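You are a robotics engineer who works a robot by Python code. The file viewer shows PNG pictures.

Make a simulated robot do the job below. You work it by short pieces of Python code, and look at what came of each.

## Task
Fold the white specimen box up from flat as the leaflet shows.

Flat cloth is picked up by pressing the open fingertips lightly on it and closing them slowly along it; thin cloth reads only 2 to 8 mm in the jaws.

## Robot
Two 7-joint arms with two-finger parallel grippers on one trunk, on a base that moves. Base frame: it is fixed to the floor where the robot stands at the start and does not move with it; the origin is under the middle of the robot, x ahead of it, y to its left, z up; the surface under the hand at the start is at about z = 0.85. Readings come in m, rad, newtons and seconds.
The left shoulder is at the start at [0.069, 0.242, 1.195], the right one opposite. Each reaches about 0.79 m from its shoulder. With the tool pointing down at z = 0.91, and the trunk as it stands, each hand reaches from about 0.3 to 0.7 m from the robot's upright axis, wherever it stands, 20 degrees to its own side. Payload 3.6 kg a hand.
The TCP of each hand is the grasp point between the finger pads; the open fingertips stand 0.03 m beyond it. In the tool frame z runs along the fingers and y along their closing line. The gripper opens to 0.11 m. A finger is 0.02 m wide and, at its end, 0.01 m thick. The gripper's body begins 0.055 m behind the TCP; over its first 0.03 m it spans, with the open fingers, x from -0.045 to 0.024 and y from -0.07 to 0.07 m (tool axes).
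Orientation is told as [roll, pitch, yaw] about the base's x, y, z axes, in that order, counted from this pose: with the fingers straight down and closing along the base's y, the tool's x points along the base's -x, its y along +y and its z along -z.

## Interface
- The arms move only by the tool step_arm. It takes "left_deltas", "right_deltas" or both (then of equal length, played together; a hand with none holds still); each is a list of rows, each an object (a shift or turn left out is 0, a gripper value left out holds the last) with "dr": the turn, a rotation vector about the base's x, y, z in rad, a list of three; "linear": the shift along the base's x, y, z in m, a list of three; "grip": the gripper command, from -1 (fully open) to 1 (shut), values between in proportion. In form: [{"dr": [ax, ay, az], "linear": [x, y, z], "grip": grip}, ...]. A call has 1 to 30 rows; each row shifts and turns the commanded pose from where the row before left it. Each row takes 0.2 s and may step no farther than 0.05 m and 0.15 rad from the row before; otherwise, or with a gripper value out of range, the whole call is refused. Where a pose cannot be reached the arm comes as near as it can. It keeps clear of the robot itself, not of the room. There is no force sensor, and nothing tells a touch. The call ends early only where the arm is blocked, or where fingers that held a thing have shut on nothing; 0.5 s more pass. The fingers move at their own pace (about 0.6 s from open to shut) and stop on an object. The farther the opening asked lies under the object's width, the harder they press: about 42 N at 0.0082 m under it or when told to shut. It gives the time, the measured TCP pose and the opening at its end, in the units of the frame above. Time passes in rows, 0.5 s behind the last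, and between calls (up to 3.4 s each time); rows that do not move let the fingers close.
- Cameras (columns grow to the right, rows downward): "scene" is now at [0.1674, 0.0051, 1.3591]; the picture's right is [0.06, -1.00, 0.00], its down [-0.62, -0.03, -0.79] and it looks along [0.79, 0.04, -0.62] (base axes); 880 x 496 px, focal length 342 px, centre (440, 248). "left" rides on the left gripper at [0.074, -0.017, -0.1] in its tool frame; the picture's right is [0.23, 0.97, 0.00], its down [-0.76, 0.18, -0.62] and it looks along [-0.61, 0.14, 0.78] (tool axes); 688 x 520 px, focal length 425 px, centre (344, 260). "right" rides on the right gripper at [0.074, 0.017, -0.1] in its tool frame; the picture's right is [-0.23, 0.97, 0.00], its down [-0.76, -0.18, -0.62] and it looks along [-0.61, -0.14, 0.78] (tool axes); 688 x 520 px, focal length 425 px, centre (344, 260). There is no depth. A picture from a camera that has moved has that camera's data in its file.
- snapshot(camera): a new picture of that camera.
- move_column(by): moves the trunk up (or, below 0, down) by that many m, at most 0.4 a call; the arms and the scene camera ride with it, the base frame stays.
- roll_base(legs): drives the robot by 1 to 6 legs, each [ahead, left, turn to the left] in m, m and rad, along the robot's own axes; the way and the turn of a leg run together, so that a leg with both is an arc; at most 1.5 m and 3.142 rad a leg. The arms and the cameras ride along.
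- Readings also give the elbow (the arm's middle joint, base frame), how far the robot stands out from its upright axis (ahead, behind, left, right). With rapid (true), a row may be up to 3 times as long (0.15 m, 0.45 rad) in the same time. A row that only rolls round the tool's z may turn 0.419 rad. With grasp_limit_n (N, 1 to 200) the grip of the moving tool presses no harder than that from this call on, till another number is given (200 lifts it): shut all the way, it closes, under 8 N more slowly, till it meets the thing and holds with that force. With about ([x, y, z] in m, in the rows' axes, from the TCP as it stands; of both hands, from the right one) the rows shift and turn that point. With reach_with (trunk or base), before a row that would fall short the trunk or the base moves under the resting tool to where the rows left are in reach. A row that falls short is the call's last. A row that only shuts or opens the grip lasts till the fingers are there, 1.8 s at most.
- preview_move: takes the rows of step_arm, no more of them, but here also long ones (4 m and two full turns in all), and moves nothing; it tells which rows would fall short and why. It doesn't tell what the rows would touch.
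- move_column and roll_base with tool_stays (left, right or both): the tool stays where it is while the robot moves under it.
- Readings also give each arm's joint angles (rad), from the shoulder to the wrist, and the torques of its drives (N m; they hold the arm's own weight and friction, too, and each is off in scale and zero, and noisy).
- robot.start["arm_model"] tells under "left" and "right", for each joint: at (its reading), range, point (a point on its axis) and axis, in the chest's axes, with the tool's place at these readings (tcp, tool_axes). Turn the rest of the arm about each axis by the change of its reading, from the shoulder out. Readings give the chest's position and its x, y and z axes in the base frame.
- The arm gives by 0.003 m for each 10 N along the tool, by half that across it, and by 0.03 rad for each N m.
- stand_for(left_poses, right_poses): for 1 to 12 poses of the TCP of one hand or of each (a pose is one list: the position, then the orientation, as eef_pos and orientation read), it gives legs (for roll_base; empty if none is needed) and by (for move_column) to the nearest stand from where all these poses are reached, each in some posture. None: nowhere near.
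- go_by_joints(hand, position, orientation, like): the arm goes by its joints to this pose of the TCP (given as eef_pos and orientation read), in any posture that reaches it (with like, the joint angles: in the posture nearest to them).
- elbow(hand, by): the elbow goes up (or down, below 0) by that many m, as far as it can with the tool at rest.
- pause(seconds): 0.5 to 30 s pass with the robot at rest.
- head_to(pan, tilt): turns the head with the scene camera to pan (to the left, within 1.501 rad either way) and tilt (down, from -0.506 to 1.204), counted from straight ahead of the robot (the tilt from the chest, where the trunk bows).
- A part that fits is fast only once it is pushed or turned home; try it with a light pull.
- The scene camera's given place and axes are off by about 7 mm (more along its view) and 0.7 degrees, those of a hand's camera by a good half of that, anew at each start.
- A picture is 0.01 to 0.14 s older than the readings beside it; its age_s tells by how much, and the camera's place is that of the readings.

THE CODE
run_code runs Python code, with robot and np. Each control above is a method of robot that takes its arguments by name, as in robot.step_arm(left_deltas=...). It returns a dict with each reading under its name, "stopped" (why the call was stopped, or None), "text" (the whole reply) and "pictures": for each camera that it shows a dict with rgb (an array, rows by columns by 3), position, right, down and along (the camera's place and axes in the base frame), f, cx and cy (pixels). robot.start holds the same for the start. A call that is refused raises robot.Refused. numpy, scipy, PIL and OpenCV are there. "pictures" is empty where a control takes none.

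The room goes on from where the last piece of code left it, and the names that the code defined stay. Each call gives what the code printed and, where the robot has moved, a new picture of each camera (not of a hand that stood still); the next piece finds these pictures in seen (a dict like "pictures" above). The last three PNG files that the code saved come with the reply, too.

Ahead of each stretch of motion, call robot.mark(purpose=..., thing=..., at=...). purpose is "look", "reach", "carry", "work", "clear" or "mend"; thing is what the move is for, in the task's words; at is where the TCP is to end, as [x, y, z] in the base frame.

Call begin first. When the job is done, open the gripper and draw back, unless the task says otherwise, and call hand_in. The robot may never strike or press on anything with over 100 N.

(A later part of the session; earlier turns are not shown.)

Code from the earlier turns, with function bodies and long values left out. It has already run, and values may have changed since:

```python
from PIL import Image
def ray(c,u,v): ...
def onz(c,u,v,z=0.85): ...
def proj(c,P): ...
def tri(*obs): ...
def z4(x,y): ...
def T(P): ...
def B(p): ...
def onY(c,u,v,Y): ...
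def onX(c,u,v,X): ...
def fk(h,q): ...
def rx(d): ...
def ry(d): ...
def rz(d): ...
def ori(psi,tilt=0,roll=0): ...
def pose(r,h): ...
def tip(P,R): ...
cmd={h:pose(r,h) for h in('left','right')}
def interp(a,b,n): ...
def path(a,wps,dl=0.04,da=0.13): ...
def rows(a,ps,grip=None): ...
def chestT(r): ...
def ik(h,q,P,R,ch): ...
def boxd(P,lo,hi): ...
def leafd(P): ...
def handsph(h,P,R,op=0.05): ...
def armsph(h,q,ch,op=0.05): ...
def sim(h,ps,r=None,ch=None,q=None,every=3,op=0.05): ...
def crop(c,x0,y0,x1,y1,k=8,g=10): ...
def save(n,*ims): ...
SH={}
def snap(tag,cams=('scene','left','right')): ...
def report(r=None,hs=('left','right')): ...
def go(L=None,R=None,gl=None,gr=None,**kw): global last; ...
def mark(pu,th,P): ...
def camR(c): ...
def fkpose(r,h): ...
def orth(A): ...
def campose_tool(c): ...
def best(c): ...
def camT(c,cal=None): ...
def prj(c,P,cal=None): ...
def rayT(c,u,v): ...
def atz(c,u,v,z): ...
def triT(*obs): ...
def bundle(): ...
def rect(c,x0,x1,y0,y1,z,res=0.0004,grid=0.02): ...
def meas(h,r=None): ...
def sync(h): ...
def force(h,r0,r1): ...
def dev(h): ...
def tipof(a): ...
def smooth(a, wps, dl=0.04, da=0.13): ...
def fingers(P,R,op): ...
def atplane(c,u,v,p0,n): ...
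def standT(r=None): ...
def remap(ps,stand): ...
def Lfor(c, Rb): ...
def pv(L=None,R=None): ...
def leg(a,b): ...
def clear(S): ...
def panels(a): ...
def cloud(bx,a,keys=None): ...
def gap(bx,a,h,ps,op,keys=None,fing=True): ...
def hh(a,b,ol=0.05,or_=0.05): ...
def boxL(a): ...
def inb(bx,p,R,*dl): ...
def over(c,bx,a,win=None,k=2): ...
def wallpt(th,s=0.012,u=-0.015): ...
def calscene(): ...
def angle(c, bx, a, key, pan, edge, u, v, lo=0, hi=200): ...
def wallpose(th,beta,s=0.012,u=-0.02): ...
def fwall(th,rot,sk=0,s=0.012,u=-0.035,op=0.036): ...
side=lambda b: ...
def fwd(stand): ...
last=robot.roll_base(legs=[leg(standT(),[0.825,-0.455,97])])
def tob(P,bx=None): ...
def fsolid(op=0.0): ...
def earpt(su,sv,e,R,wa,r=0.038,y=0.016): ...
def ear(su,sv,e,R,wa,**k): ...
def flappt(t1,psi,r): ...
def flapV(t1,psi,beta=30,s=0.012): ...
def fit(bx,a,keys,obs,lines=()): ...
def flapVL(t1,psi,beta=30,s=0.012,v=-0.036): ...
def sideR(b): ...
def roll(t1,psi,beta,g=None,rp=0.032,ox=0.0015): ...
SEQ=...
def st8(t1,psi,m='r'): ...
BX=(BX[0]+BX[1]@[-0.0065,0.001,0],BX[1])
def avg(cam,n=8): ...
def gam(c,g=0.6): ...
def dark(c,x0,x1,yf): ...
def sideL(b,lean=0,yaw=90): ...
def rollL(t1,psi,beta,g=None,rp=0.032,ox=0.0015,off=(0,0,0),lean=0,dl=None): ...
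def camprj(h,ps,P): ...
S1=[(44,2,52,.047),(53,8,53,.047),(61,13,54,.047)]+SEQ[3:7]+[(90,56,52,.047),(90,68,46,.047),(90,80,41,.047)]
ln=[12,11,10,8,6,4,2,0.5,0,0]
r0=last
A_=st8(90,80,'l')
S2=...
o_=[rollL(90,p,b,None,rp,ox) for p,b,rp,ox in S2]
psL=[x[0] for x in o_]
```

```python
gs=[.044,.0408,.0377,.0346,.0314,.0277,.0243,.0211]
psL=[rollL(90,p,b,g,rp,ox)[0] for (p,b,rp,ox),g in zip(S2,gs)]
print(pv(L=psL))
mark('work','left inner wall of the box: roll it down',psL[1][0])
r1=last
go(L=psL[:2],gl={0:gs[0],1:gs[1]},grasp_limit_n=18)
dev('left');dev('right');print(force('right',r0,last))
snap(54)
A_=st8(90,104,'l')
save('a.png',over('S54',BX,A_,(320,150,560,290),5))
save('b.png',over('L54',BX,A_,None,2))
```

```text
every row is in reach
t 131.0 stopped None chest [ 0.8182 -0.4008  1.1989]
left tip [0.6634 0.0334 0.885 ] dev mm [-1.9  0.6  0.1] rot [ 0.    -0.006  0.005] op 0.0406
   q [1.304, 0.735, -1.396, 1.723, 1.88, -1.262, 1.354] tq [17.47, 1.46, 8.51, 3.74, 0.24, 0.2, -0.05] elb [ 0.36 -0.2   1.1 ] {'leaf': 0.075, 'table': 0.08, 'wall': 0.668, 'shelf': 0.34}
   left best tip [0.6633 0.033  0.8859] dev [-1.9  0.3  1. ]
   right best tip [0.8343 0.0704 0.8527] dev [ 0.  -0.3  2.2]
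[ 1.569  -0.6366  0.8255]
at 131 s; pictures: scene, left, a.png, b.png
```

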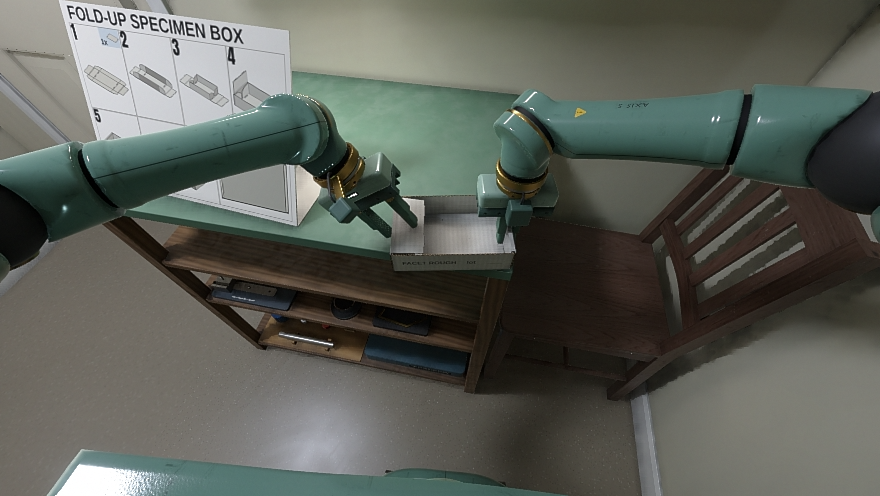

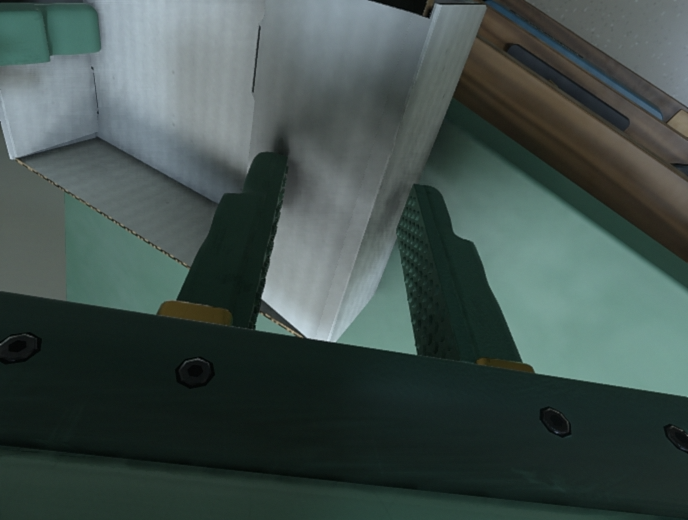

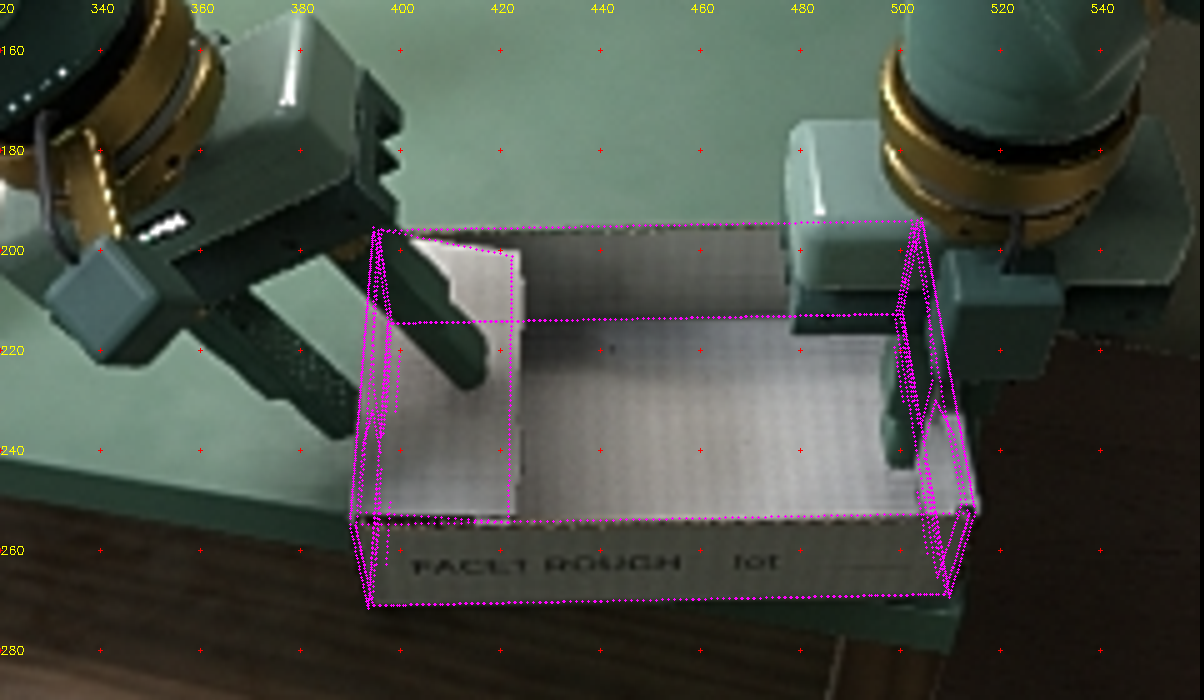

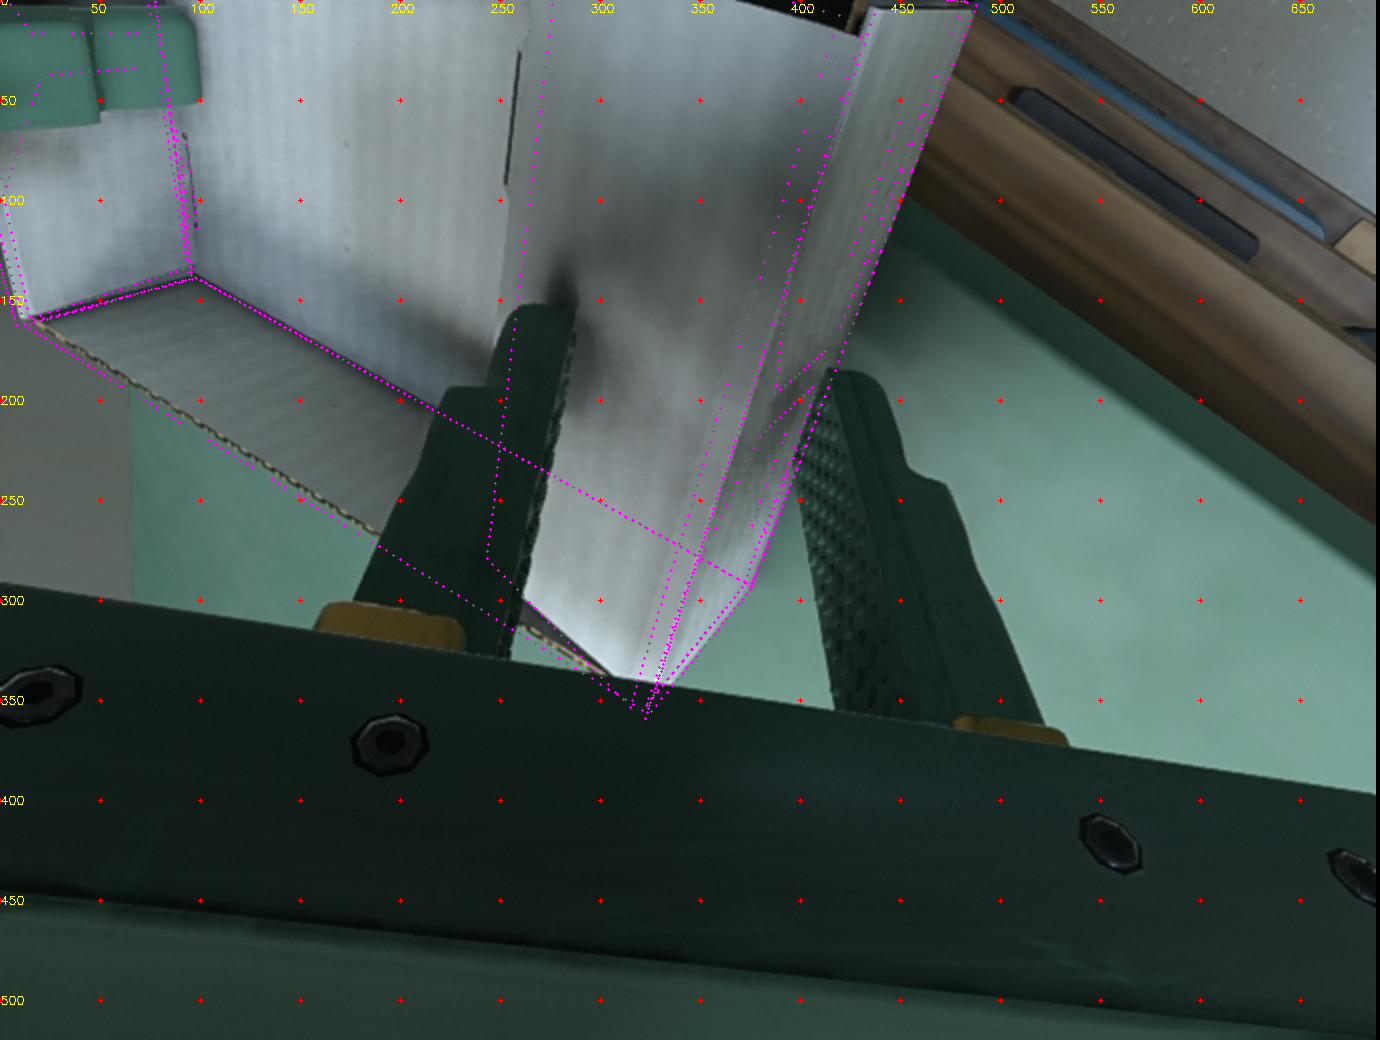

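```python
mark('work','left inner wall of the box: roll it down',psL[-1][0])
go(L=psL[2:],gl={i:g for i,g in enumerate(gs[2:])})
dev('left');dev('right');print(force('right',r0,last));print(tob(tipof(meas('left'))))
SH['L55']=avg('left');SH['S55']=avg('scene')
A_=st8(90,159,'l')
save('a.png',over('S55',BX,A_,(320,150,560,290),5))
save('b.png',over('L55',BX,A_,None,2))
```

```text
t 132.7 stopped None chest [ 0.8185 -0.4004  1.1983]
left tip [0.6579 0.0338 0.8631] dev mm [0.7 3.  2.1] rot [ 0.    -0.001  0.003] op 0.0213
   q [1.527, 0.435, -1.681, 1.566, 1.915, -1.703, 1.785] tq [18.9, 0.56, 8.34, 0.95, -0.14, -0.44, -0.02] elb [ 0.44 -0.14  1.14] {'leaf': 0.117, 'table': 0.094, 'wall': 0.617, 'shelf': 0.318}
   left best tip [0.6579 0.0322 0.8628] dev [0.7 1.4 1.9]
   right best tip [0.8341 0.0709 0.8519] dev [-0.1  0.2  1.4]
[0.0608 1.0004 0.2756]
[-0.0865  0.0012  0.0108]
at 133 s; pictures: scene, left, a.png, b.png
```

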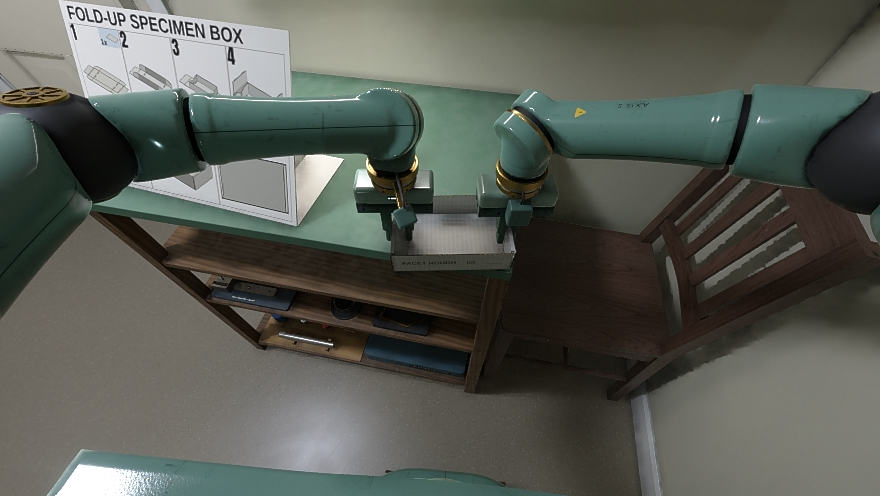

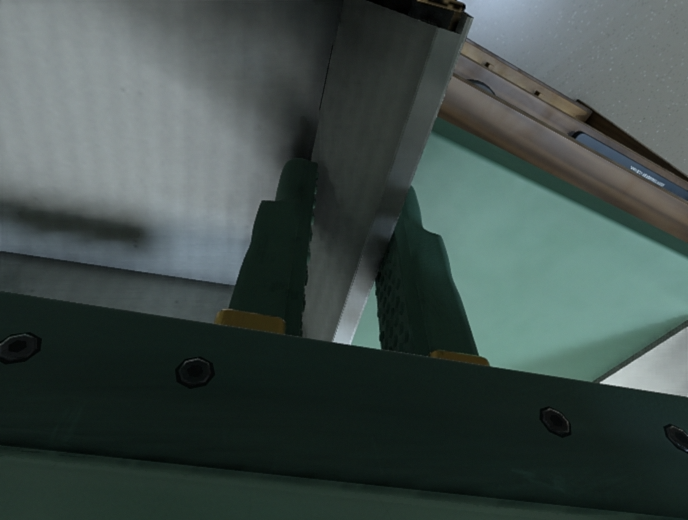

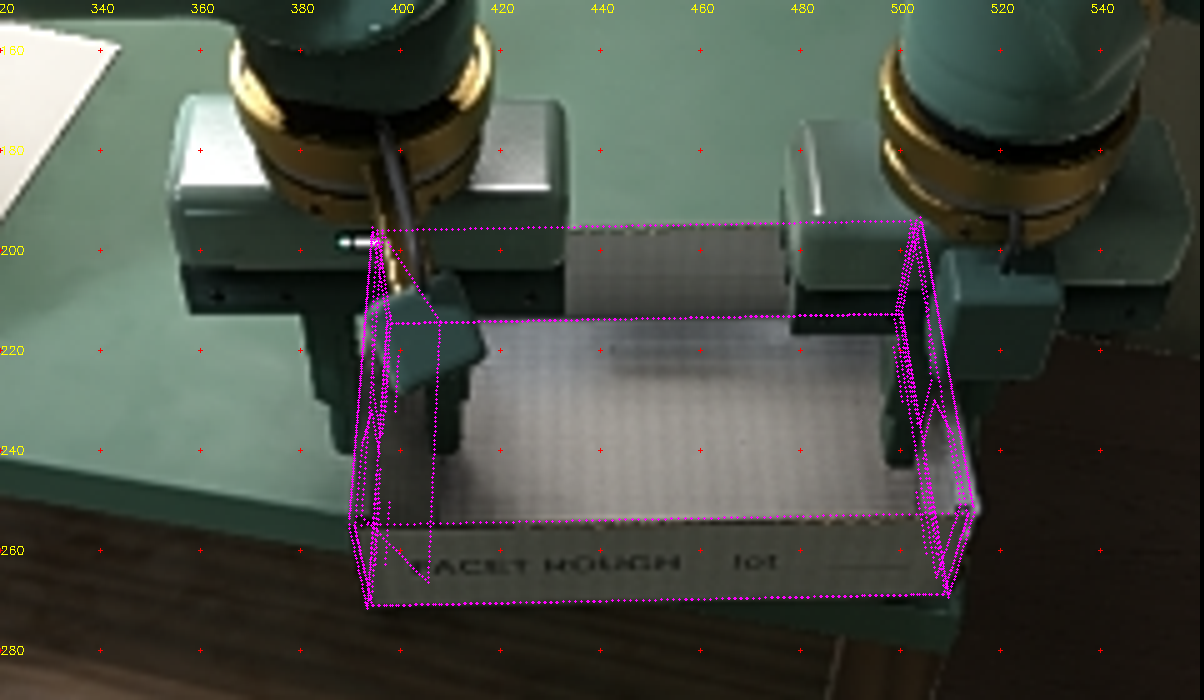

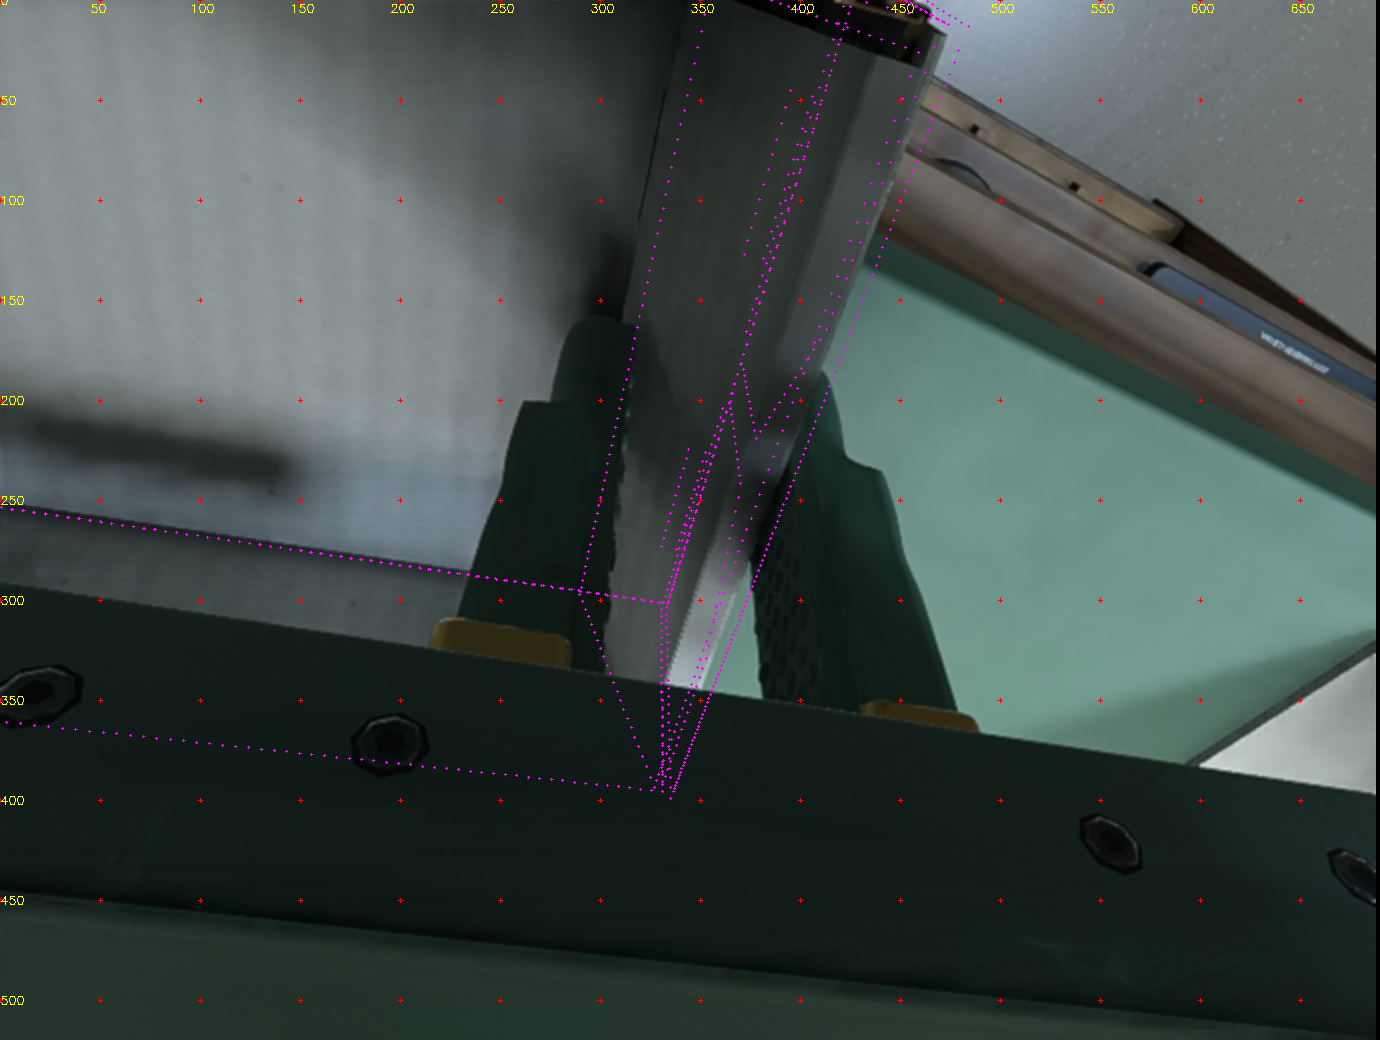

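```python
psL=[inb(BX,[-0.0897,-0.001,0.0068],sideL(-2)),inb(BX,[-0.0914,-0.001,0.0063],sideL(-1.2)),inb(BX,[-0.0945,-0.001,0.0067],sideL(0)),inb(BX,[-0.0945,-0.001,0.0067],sideL(0))]
mark('work','left inner wall: press it out against the ears',psL[-1][0])
go(L=psL,gl={0:0.018,1:0.0135,2:0.0},grasp_limit_n=18)
dev('left');dev('right');print(force('right',r0,last));print(tob(tipof(meas('left'))))
SH['L56']=avg('left');SH['S56']=avg('scene')
A_.update(l1=90,l2=90,l3=90)
save('a.png',crop(SH['S56'],350,180,530,290,6,50))
Image.fromarray(gam(SH['L56'])['rgb']).resize((1376,1040),Image.BICUBIC).save('b.png')
save('c.png',crop(gam(SH['L56'],0.5),330,0,470,160,7,20))
```

```text
t 134.5 stopped None chest [ 0.8183 -0.4011  1.1986]
left tip [0.6515 0.0311 0.861 ] dev mm [1.  2.9 2.3] rot [-0.003  0.001  0.001] op 0.0059
   q [1.511, 0.475, -1.662, 1.592, 1.897, -1.674, 1.752] tq [17.06, -0.75, 7.14, 1.28, 0.01, 0.32, -0.01] elb [ 0.43 -0.14  1.14] {'leaf': 0.108, 'table': 0.095, 'wall': 0.629, 'shelf': 0.321}
   left best tip [0.6516 0.0304 0.8614] dev [1.  2.2 2.7]
   right best tip [0.8343 0.0699 0.8523] dev [ 0.1 -0.8  1.8]
[0.9614 0.0042 1.1051]
[-0.0931  0.0009  0.0094]
at 134 s; pictures: scene, left, a.png, b.png, c.png
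```

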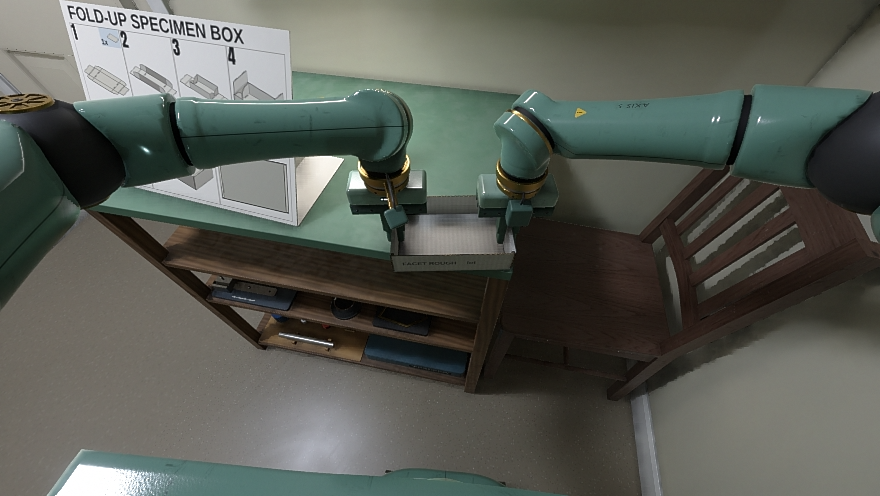

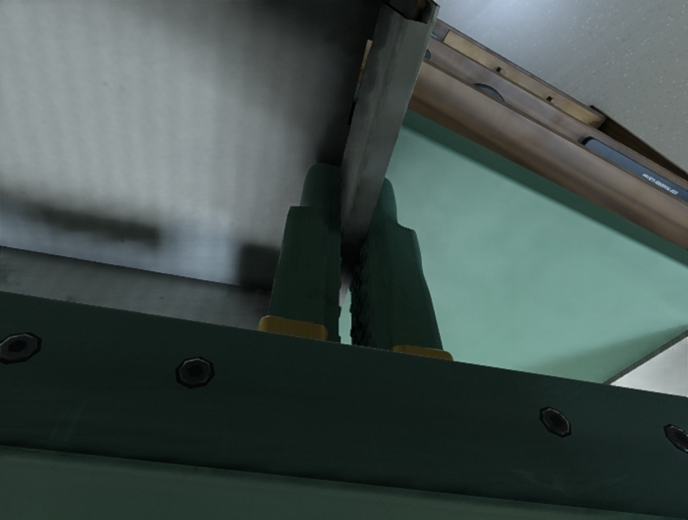

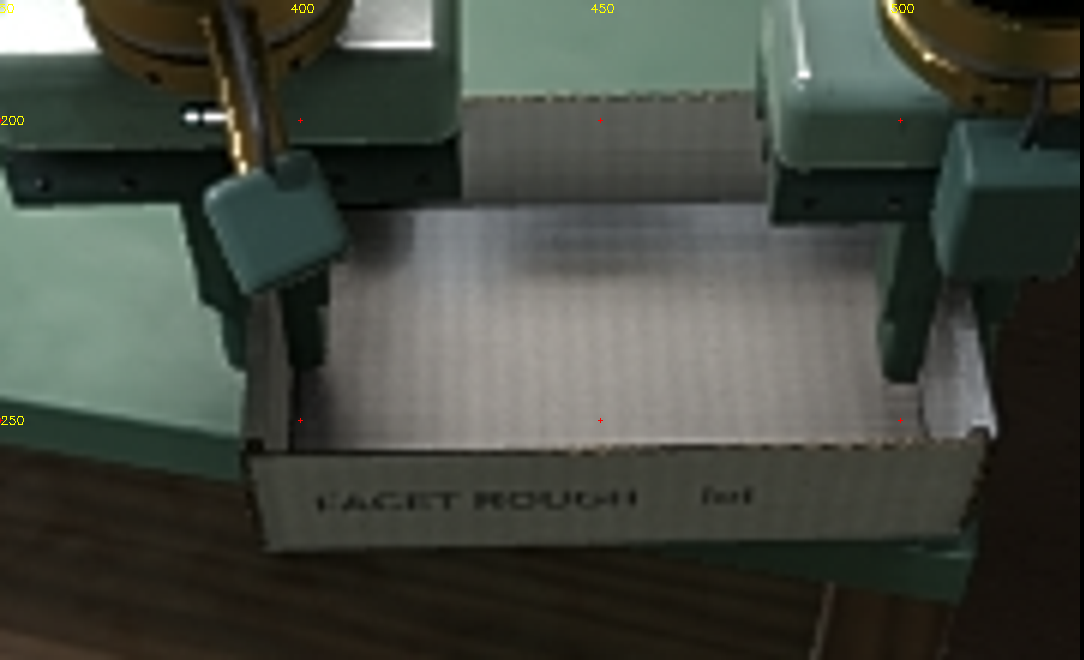

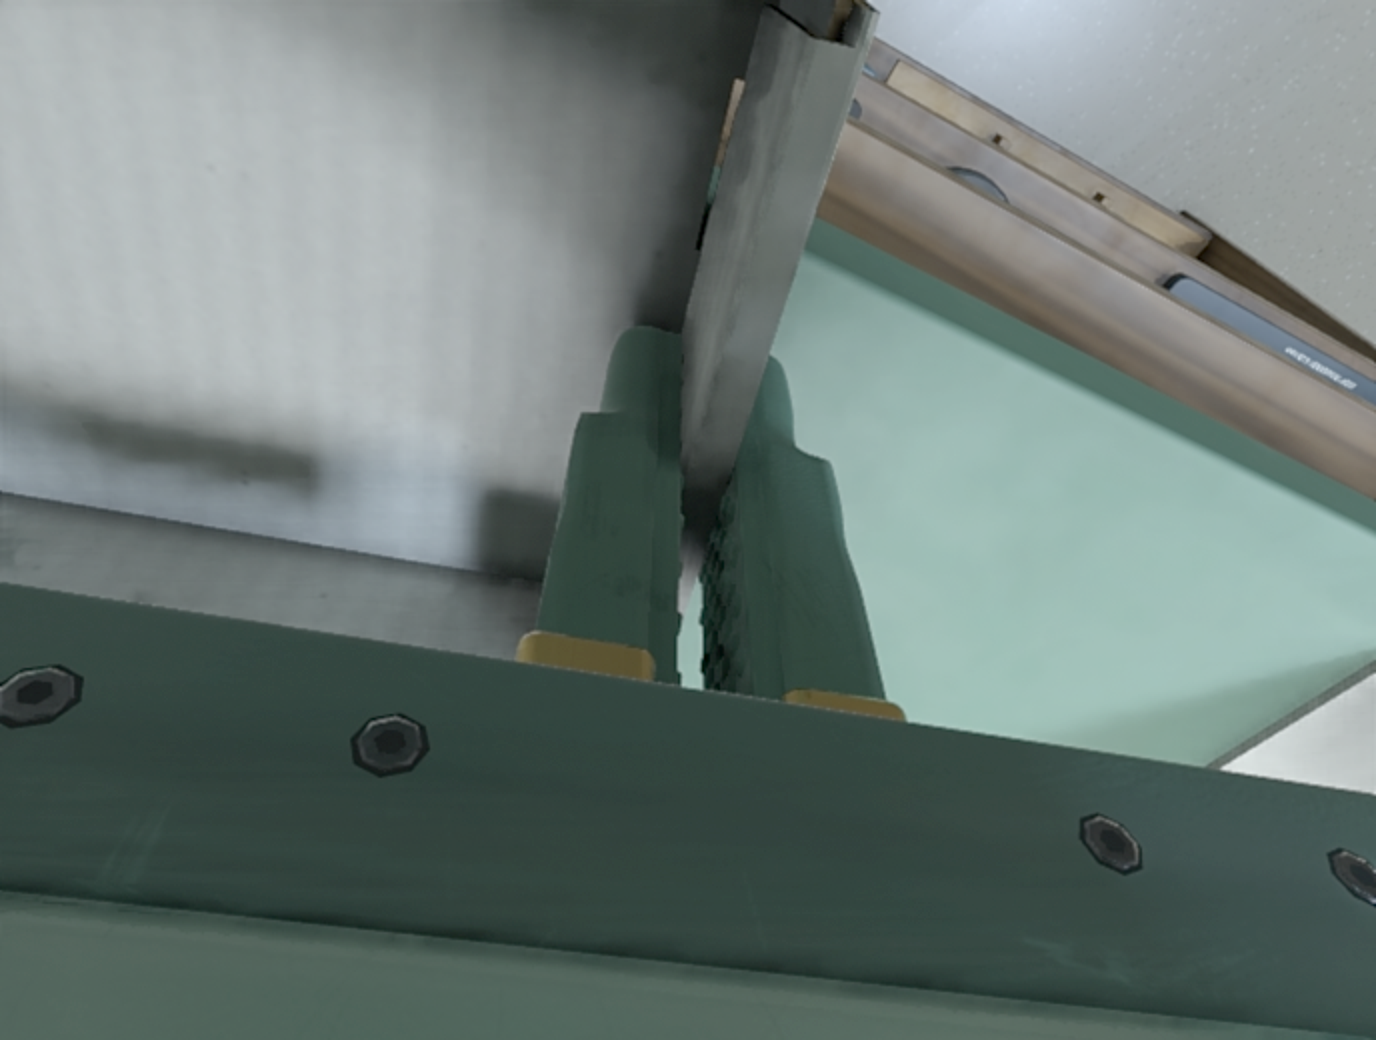

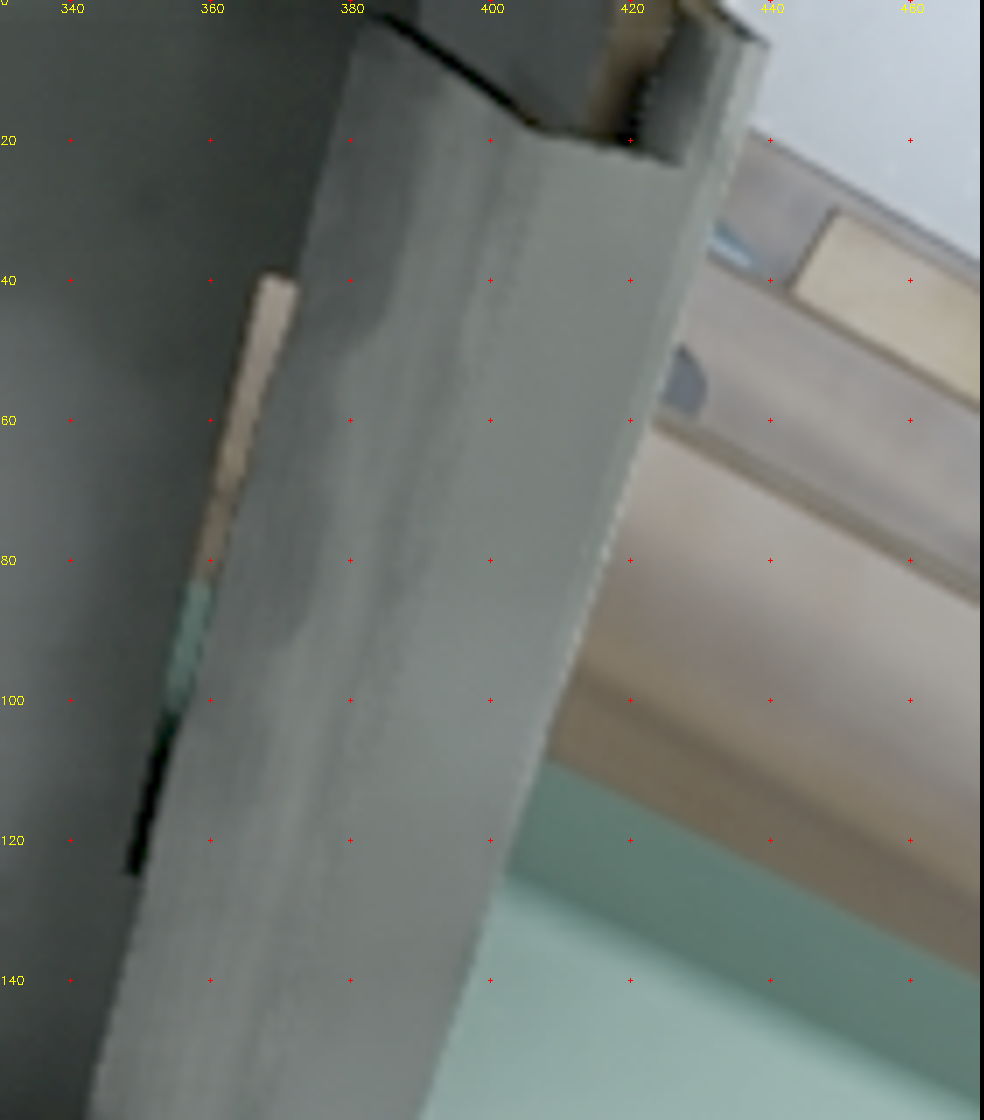

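```python
psL=[inb(BX,[-0.0945,-0.001,z],sideL(0)) for z in (0.0045,0.002,0.0,-0.0015,-0.0025)]
mark('work','left inner wall: press its tabs down into the slots',psL[-1][0])
r1=last
go(L=psL,gl={0:0.0},grasp_limit_n=10)
dev('left');dev('right');print(force('left',r1,last));print(tob(tipof(meas('left'))))
SH['L57']=avg('left');SH['S57']=avg('scene');SH['R57']=avg('right')
save('a.png',crop(gam(SH['S56']),380,215,420,275,12,10),crop(gam(SH['S57']),380,215,420,275,12,10))
save('b.png',crop(gam(SH['L56'],0.5),340,0,450,130,6,20),crop(gam(SH['L57'],0.5),340,0,450,130,6,20))
Image.fromarray(gam(SH['R57'])['rgb']).resize((1376,1040),Image.BICUBIC).save('c.png')
```

```text
t 135.7 stopped None chest [ 0.8185 -0.4016  1.1987]
left tip [0.651  0.0305 0.8574] dev mm [0.5 2.1 7.9] rot [ 0.004  0.002 -0.001] op 0.0063
   q [1.499, 0.473, -1.663, 1.585, 1.878, -1.662, 1.745] tq [11.84, 0.11, 2.69, 0.8, 0.06, 0.14, 0.03] elb [ 0.43 -0.14  1.13] {'leaf': 0.108, 'table': 0.09, 'wall': 0.629, 'shelf': 0.325}
   left best tip [0.651  0.0307 0.8566] dev [0.4 2.3 7.1]
   right best tip [0.8346 0.07   0.8525] dev [ 0.4 -0.7  2. ]
[ 1.0192  0.8655 12.1353]
[-0.0936  0.0013  0.0046]
at 136 s; pictures: scene, left, a.png, b.png, c.png
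```

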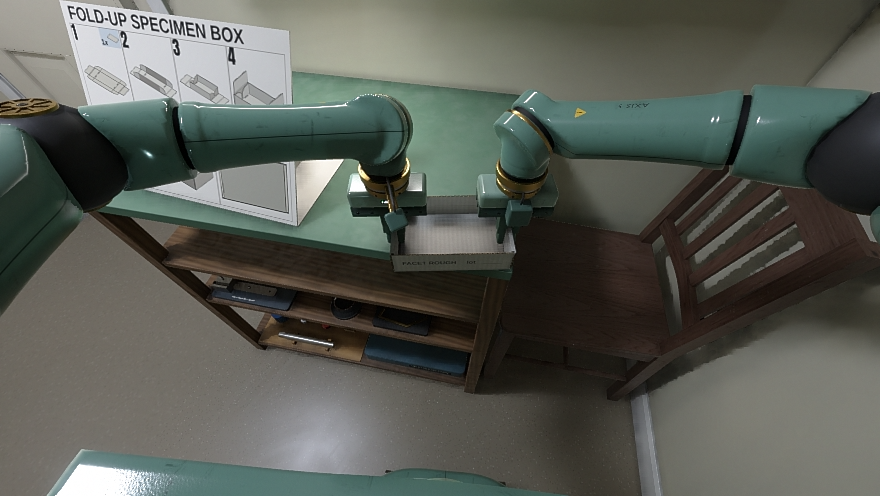

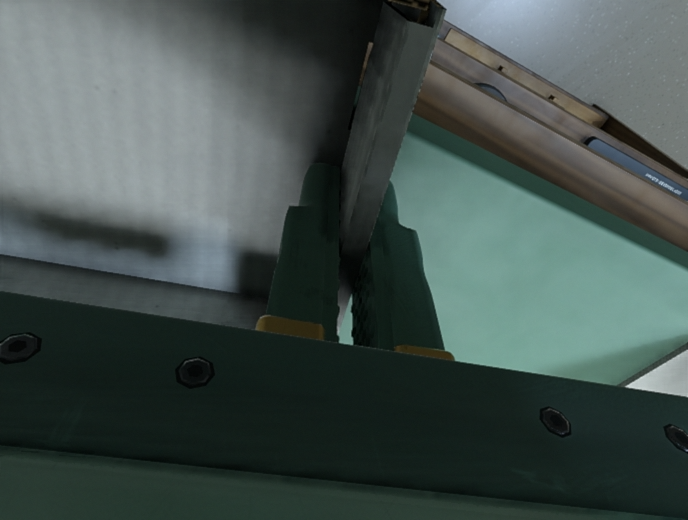

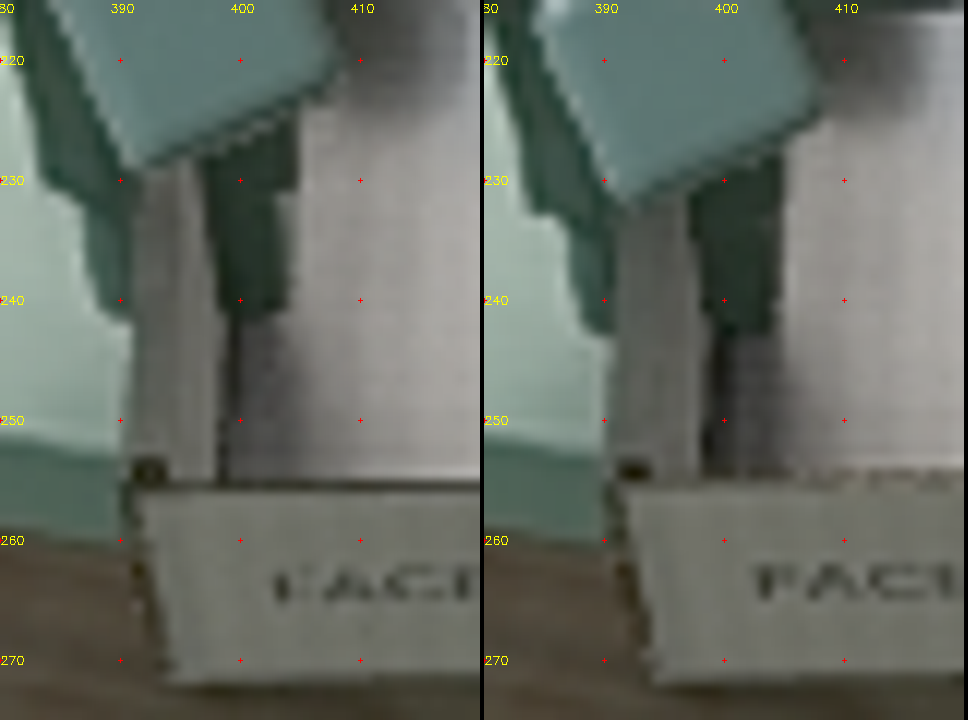

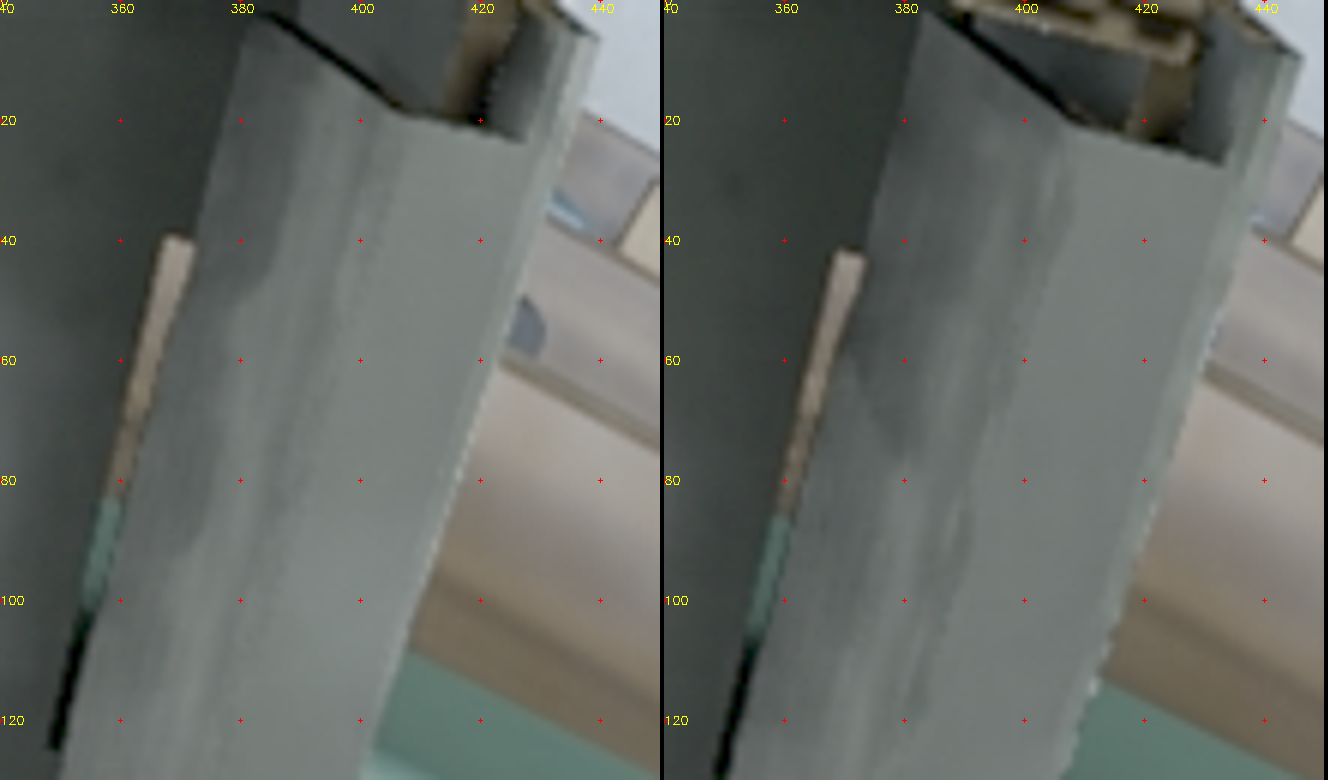

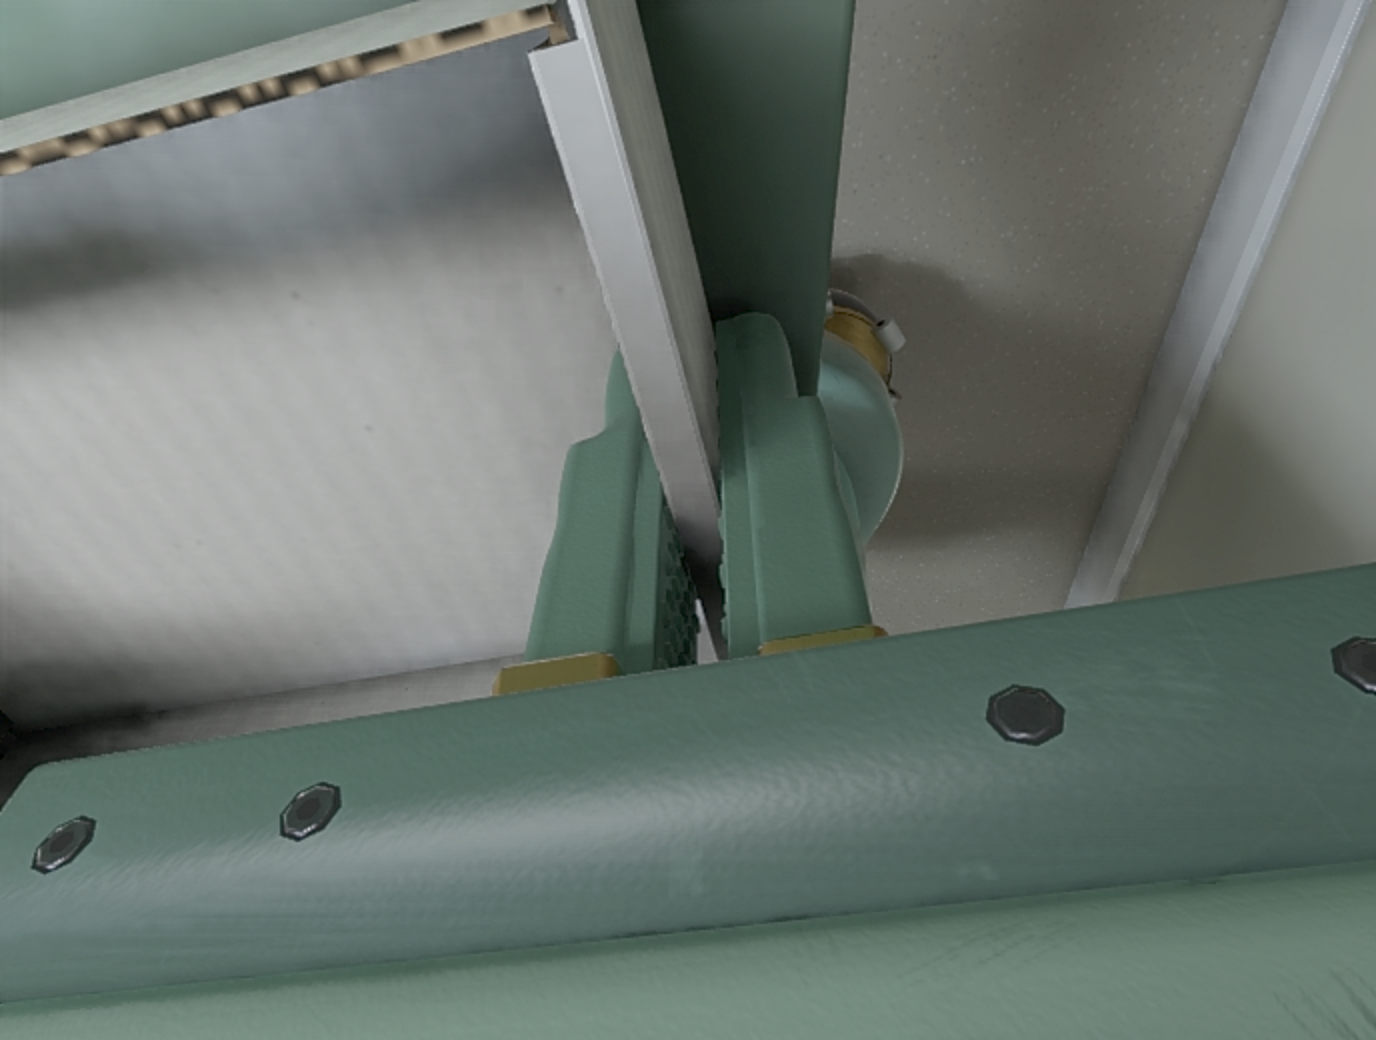

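```python
p0=inb(BX,[-0.0942,0.0,0.004],sideL(0))
psL=[p0,p0,inb(BX,[-0.0942,0,0.02],sideL(0)),inb(BX,[-0.0942,0,0.05],sideL(0)),inb(BX,[-0.0942,0,0.075],sideL(0))]
mark('clear','left end of the box',psL[-1][0])
go(L=psL,gl={1:0.05},grasp_limit_n=40)
SH['L58']=avg('left');SH['S58']=avg('scene');SH['R58']=avg('right')
save('a.png',crop(gam(SH['S58']),370,180,530,290,7,50))
Image.fromarray(gam(SH['L58'],0.7)['rgb']).resize((1376,1040),Image.BICUBIC).save('b.png')
```

```text
t 137.3 stopped None chest [ 0.8183 -0.401   1.1986]
left tip [0.6503 0.0307 0.9275] dev mm [-0.4  1.3  0.5] rot [ 0.004 -0.    -0.001] op 0.0496
   q [1.651, 0.504, -1.648, 1.658, 2.058, -1.77, 1.817] tq [20.05, -0.65, 9.94, 0.34, 0.06, -0.08, -0.01] elb [ 0.42 -0.14  1.18] {'leaf': 0.115, 'table': 0.161, 'wall': 0.632, 'shelf': 0.282}
at 137 s; pictures: scene, left, a.png, b.png
```

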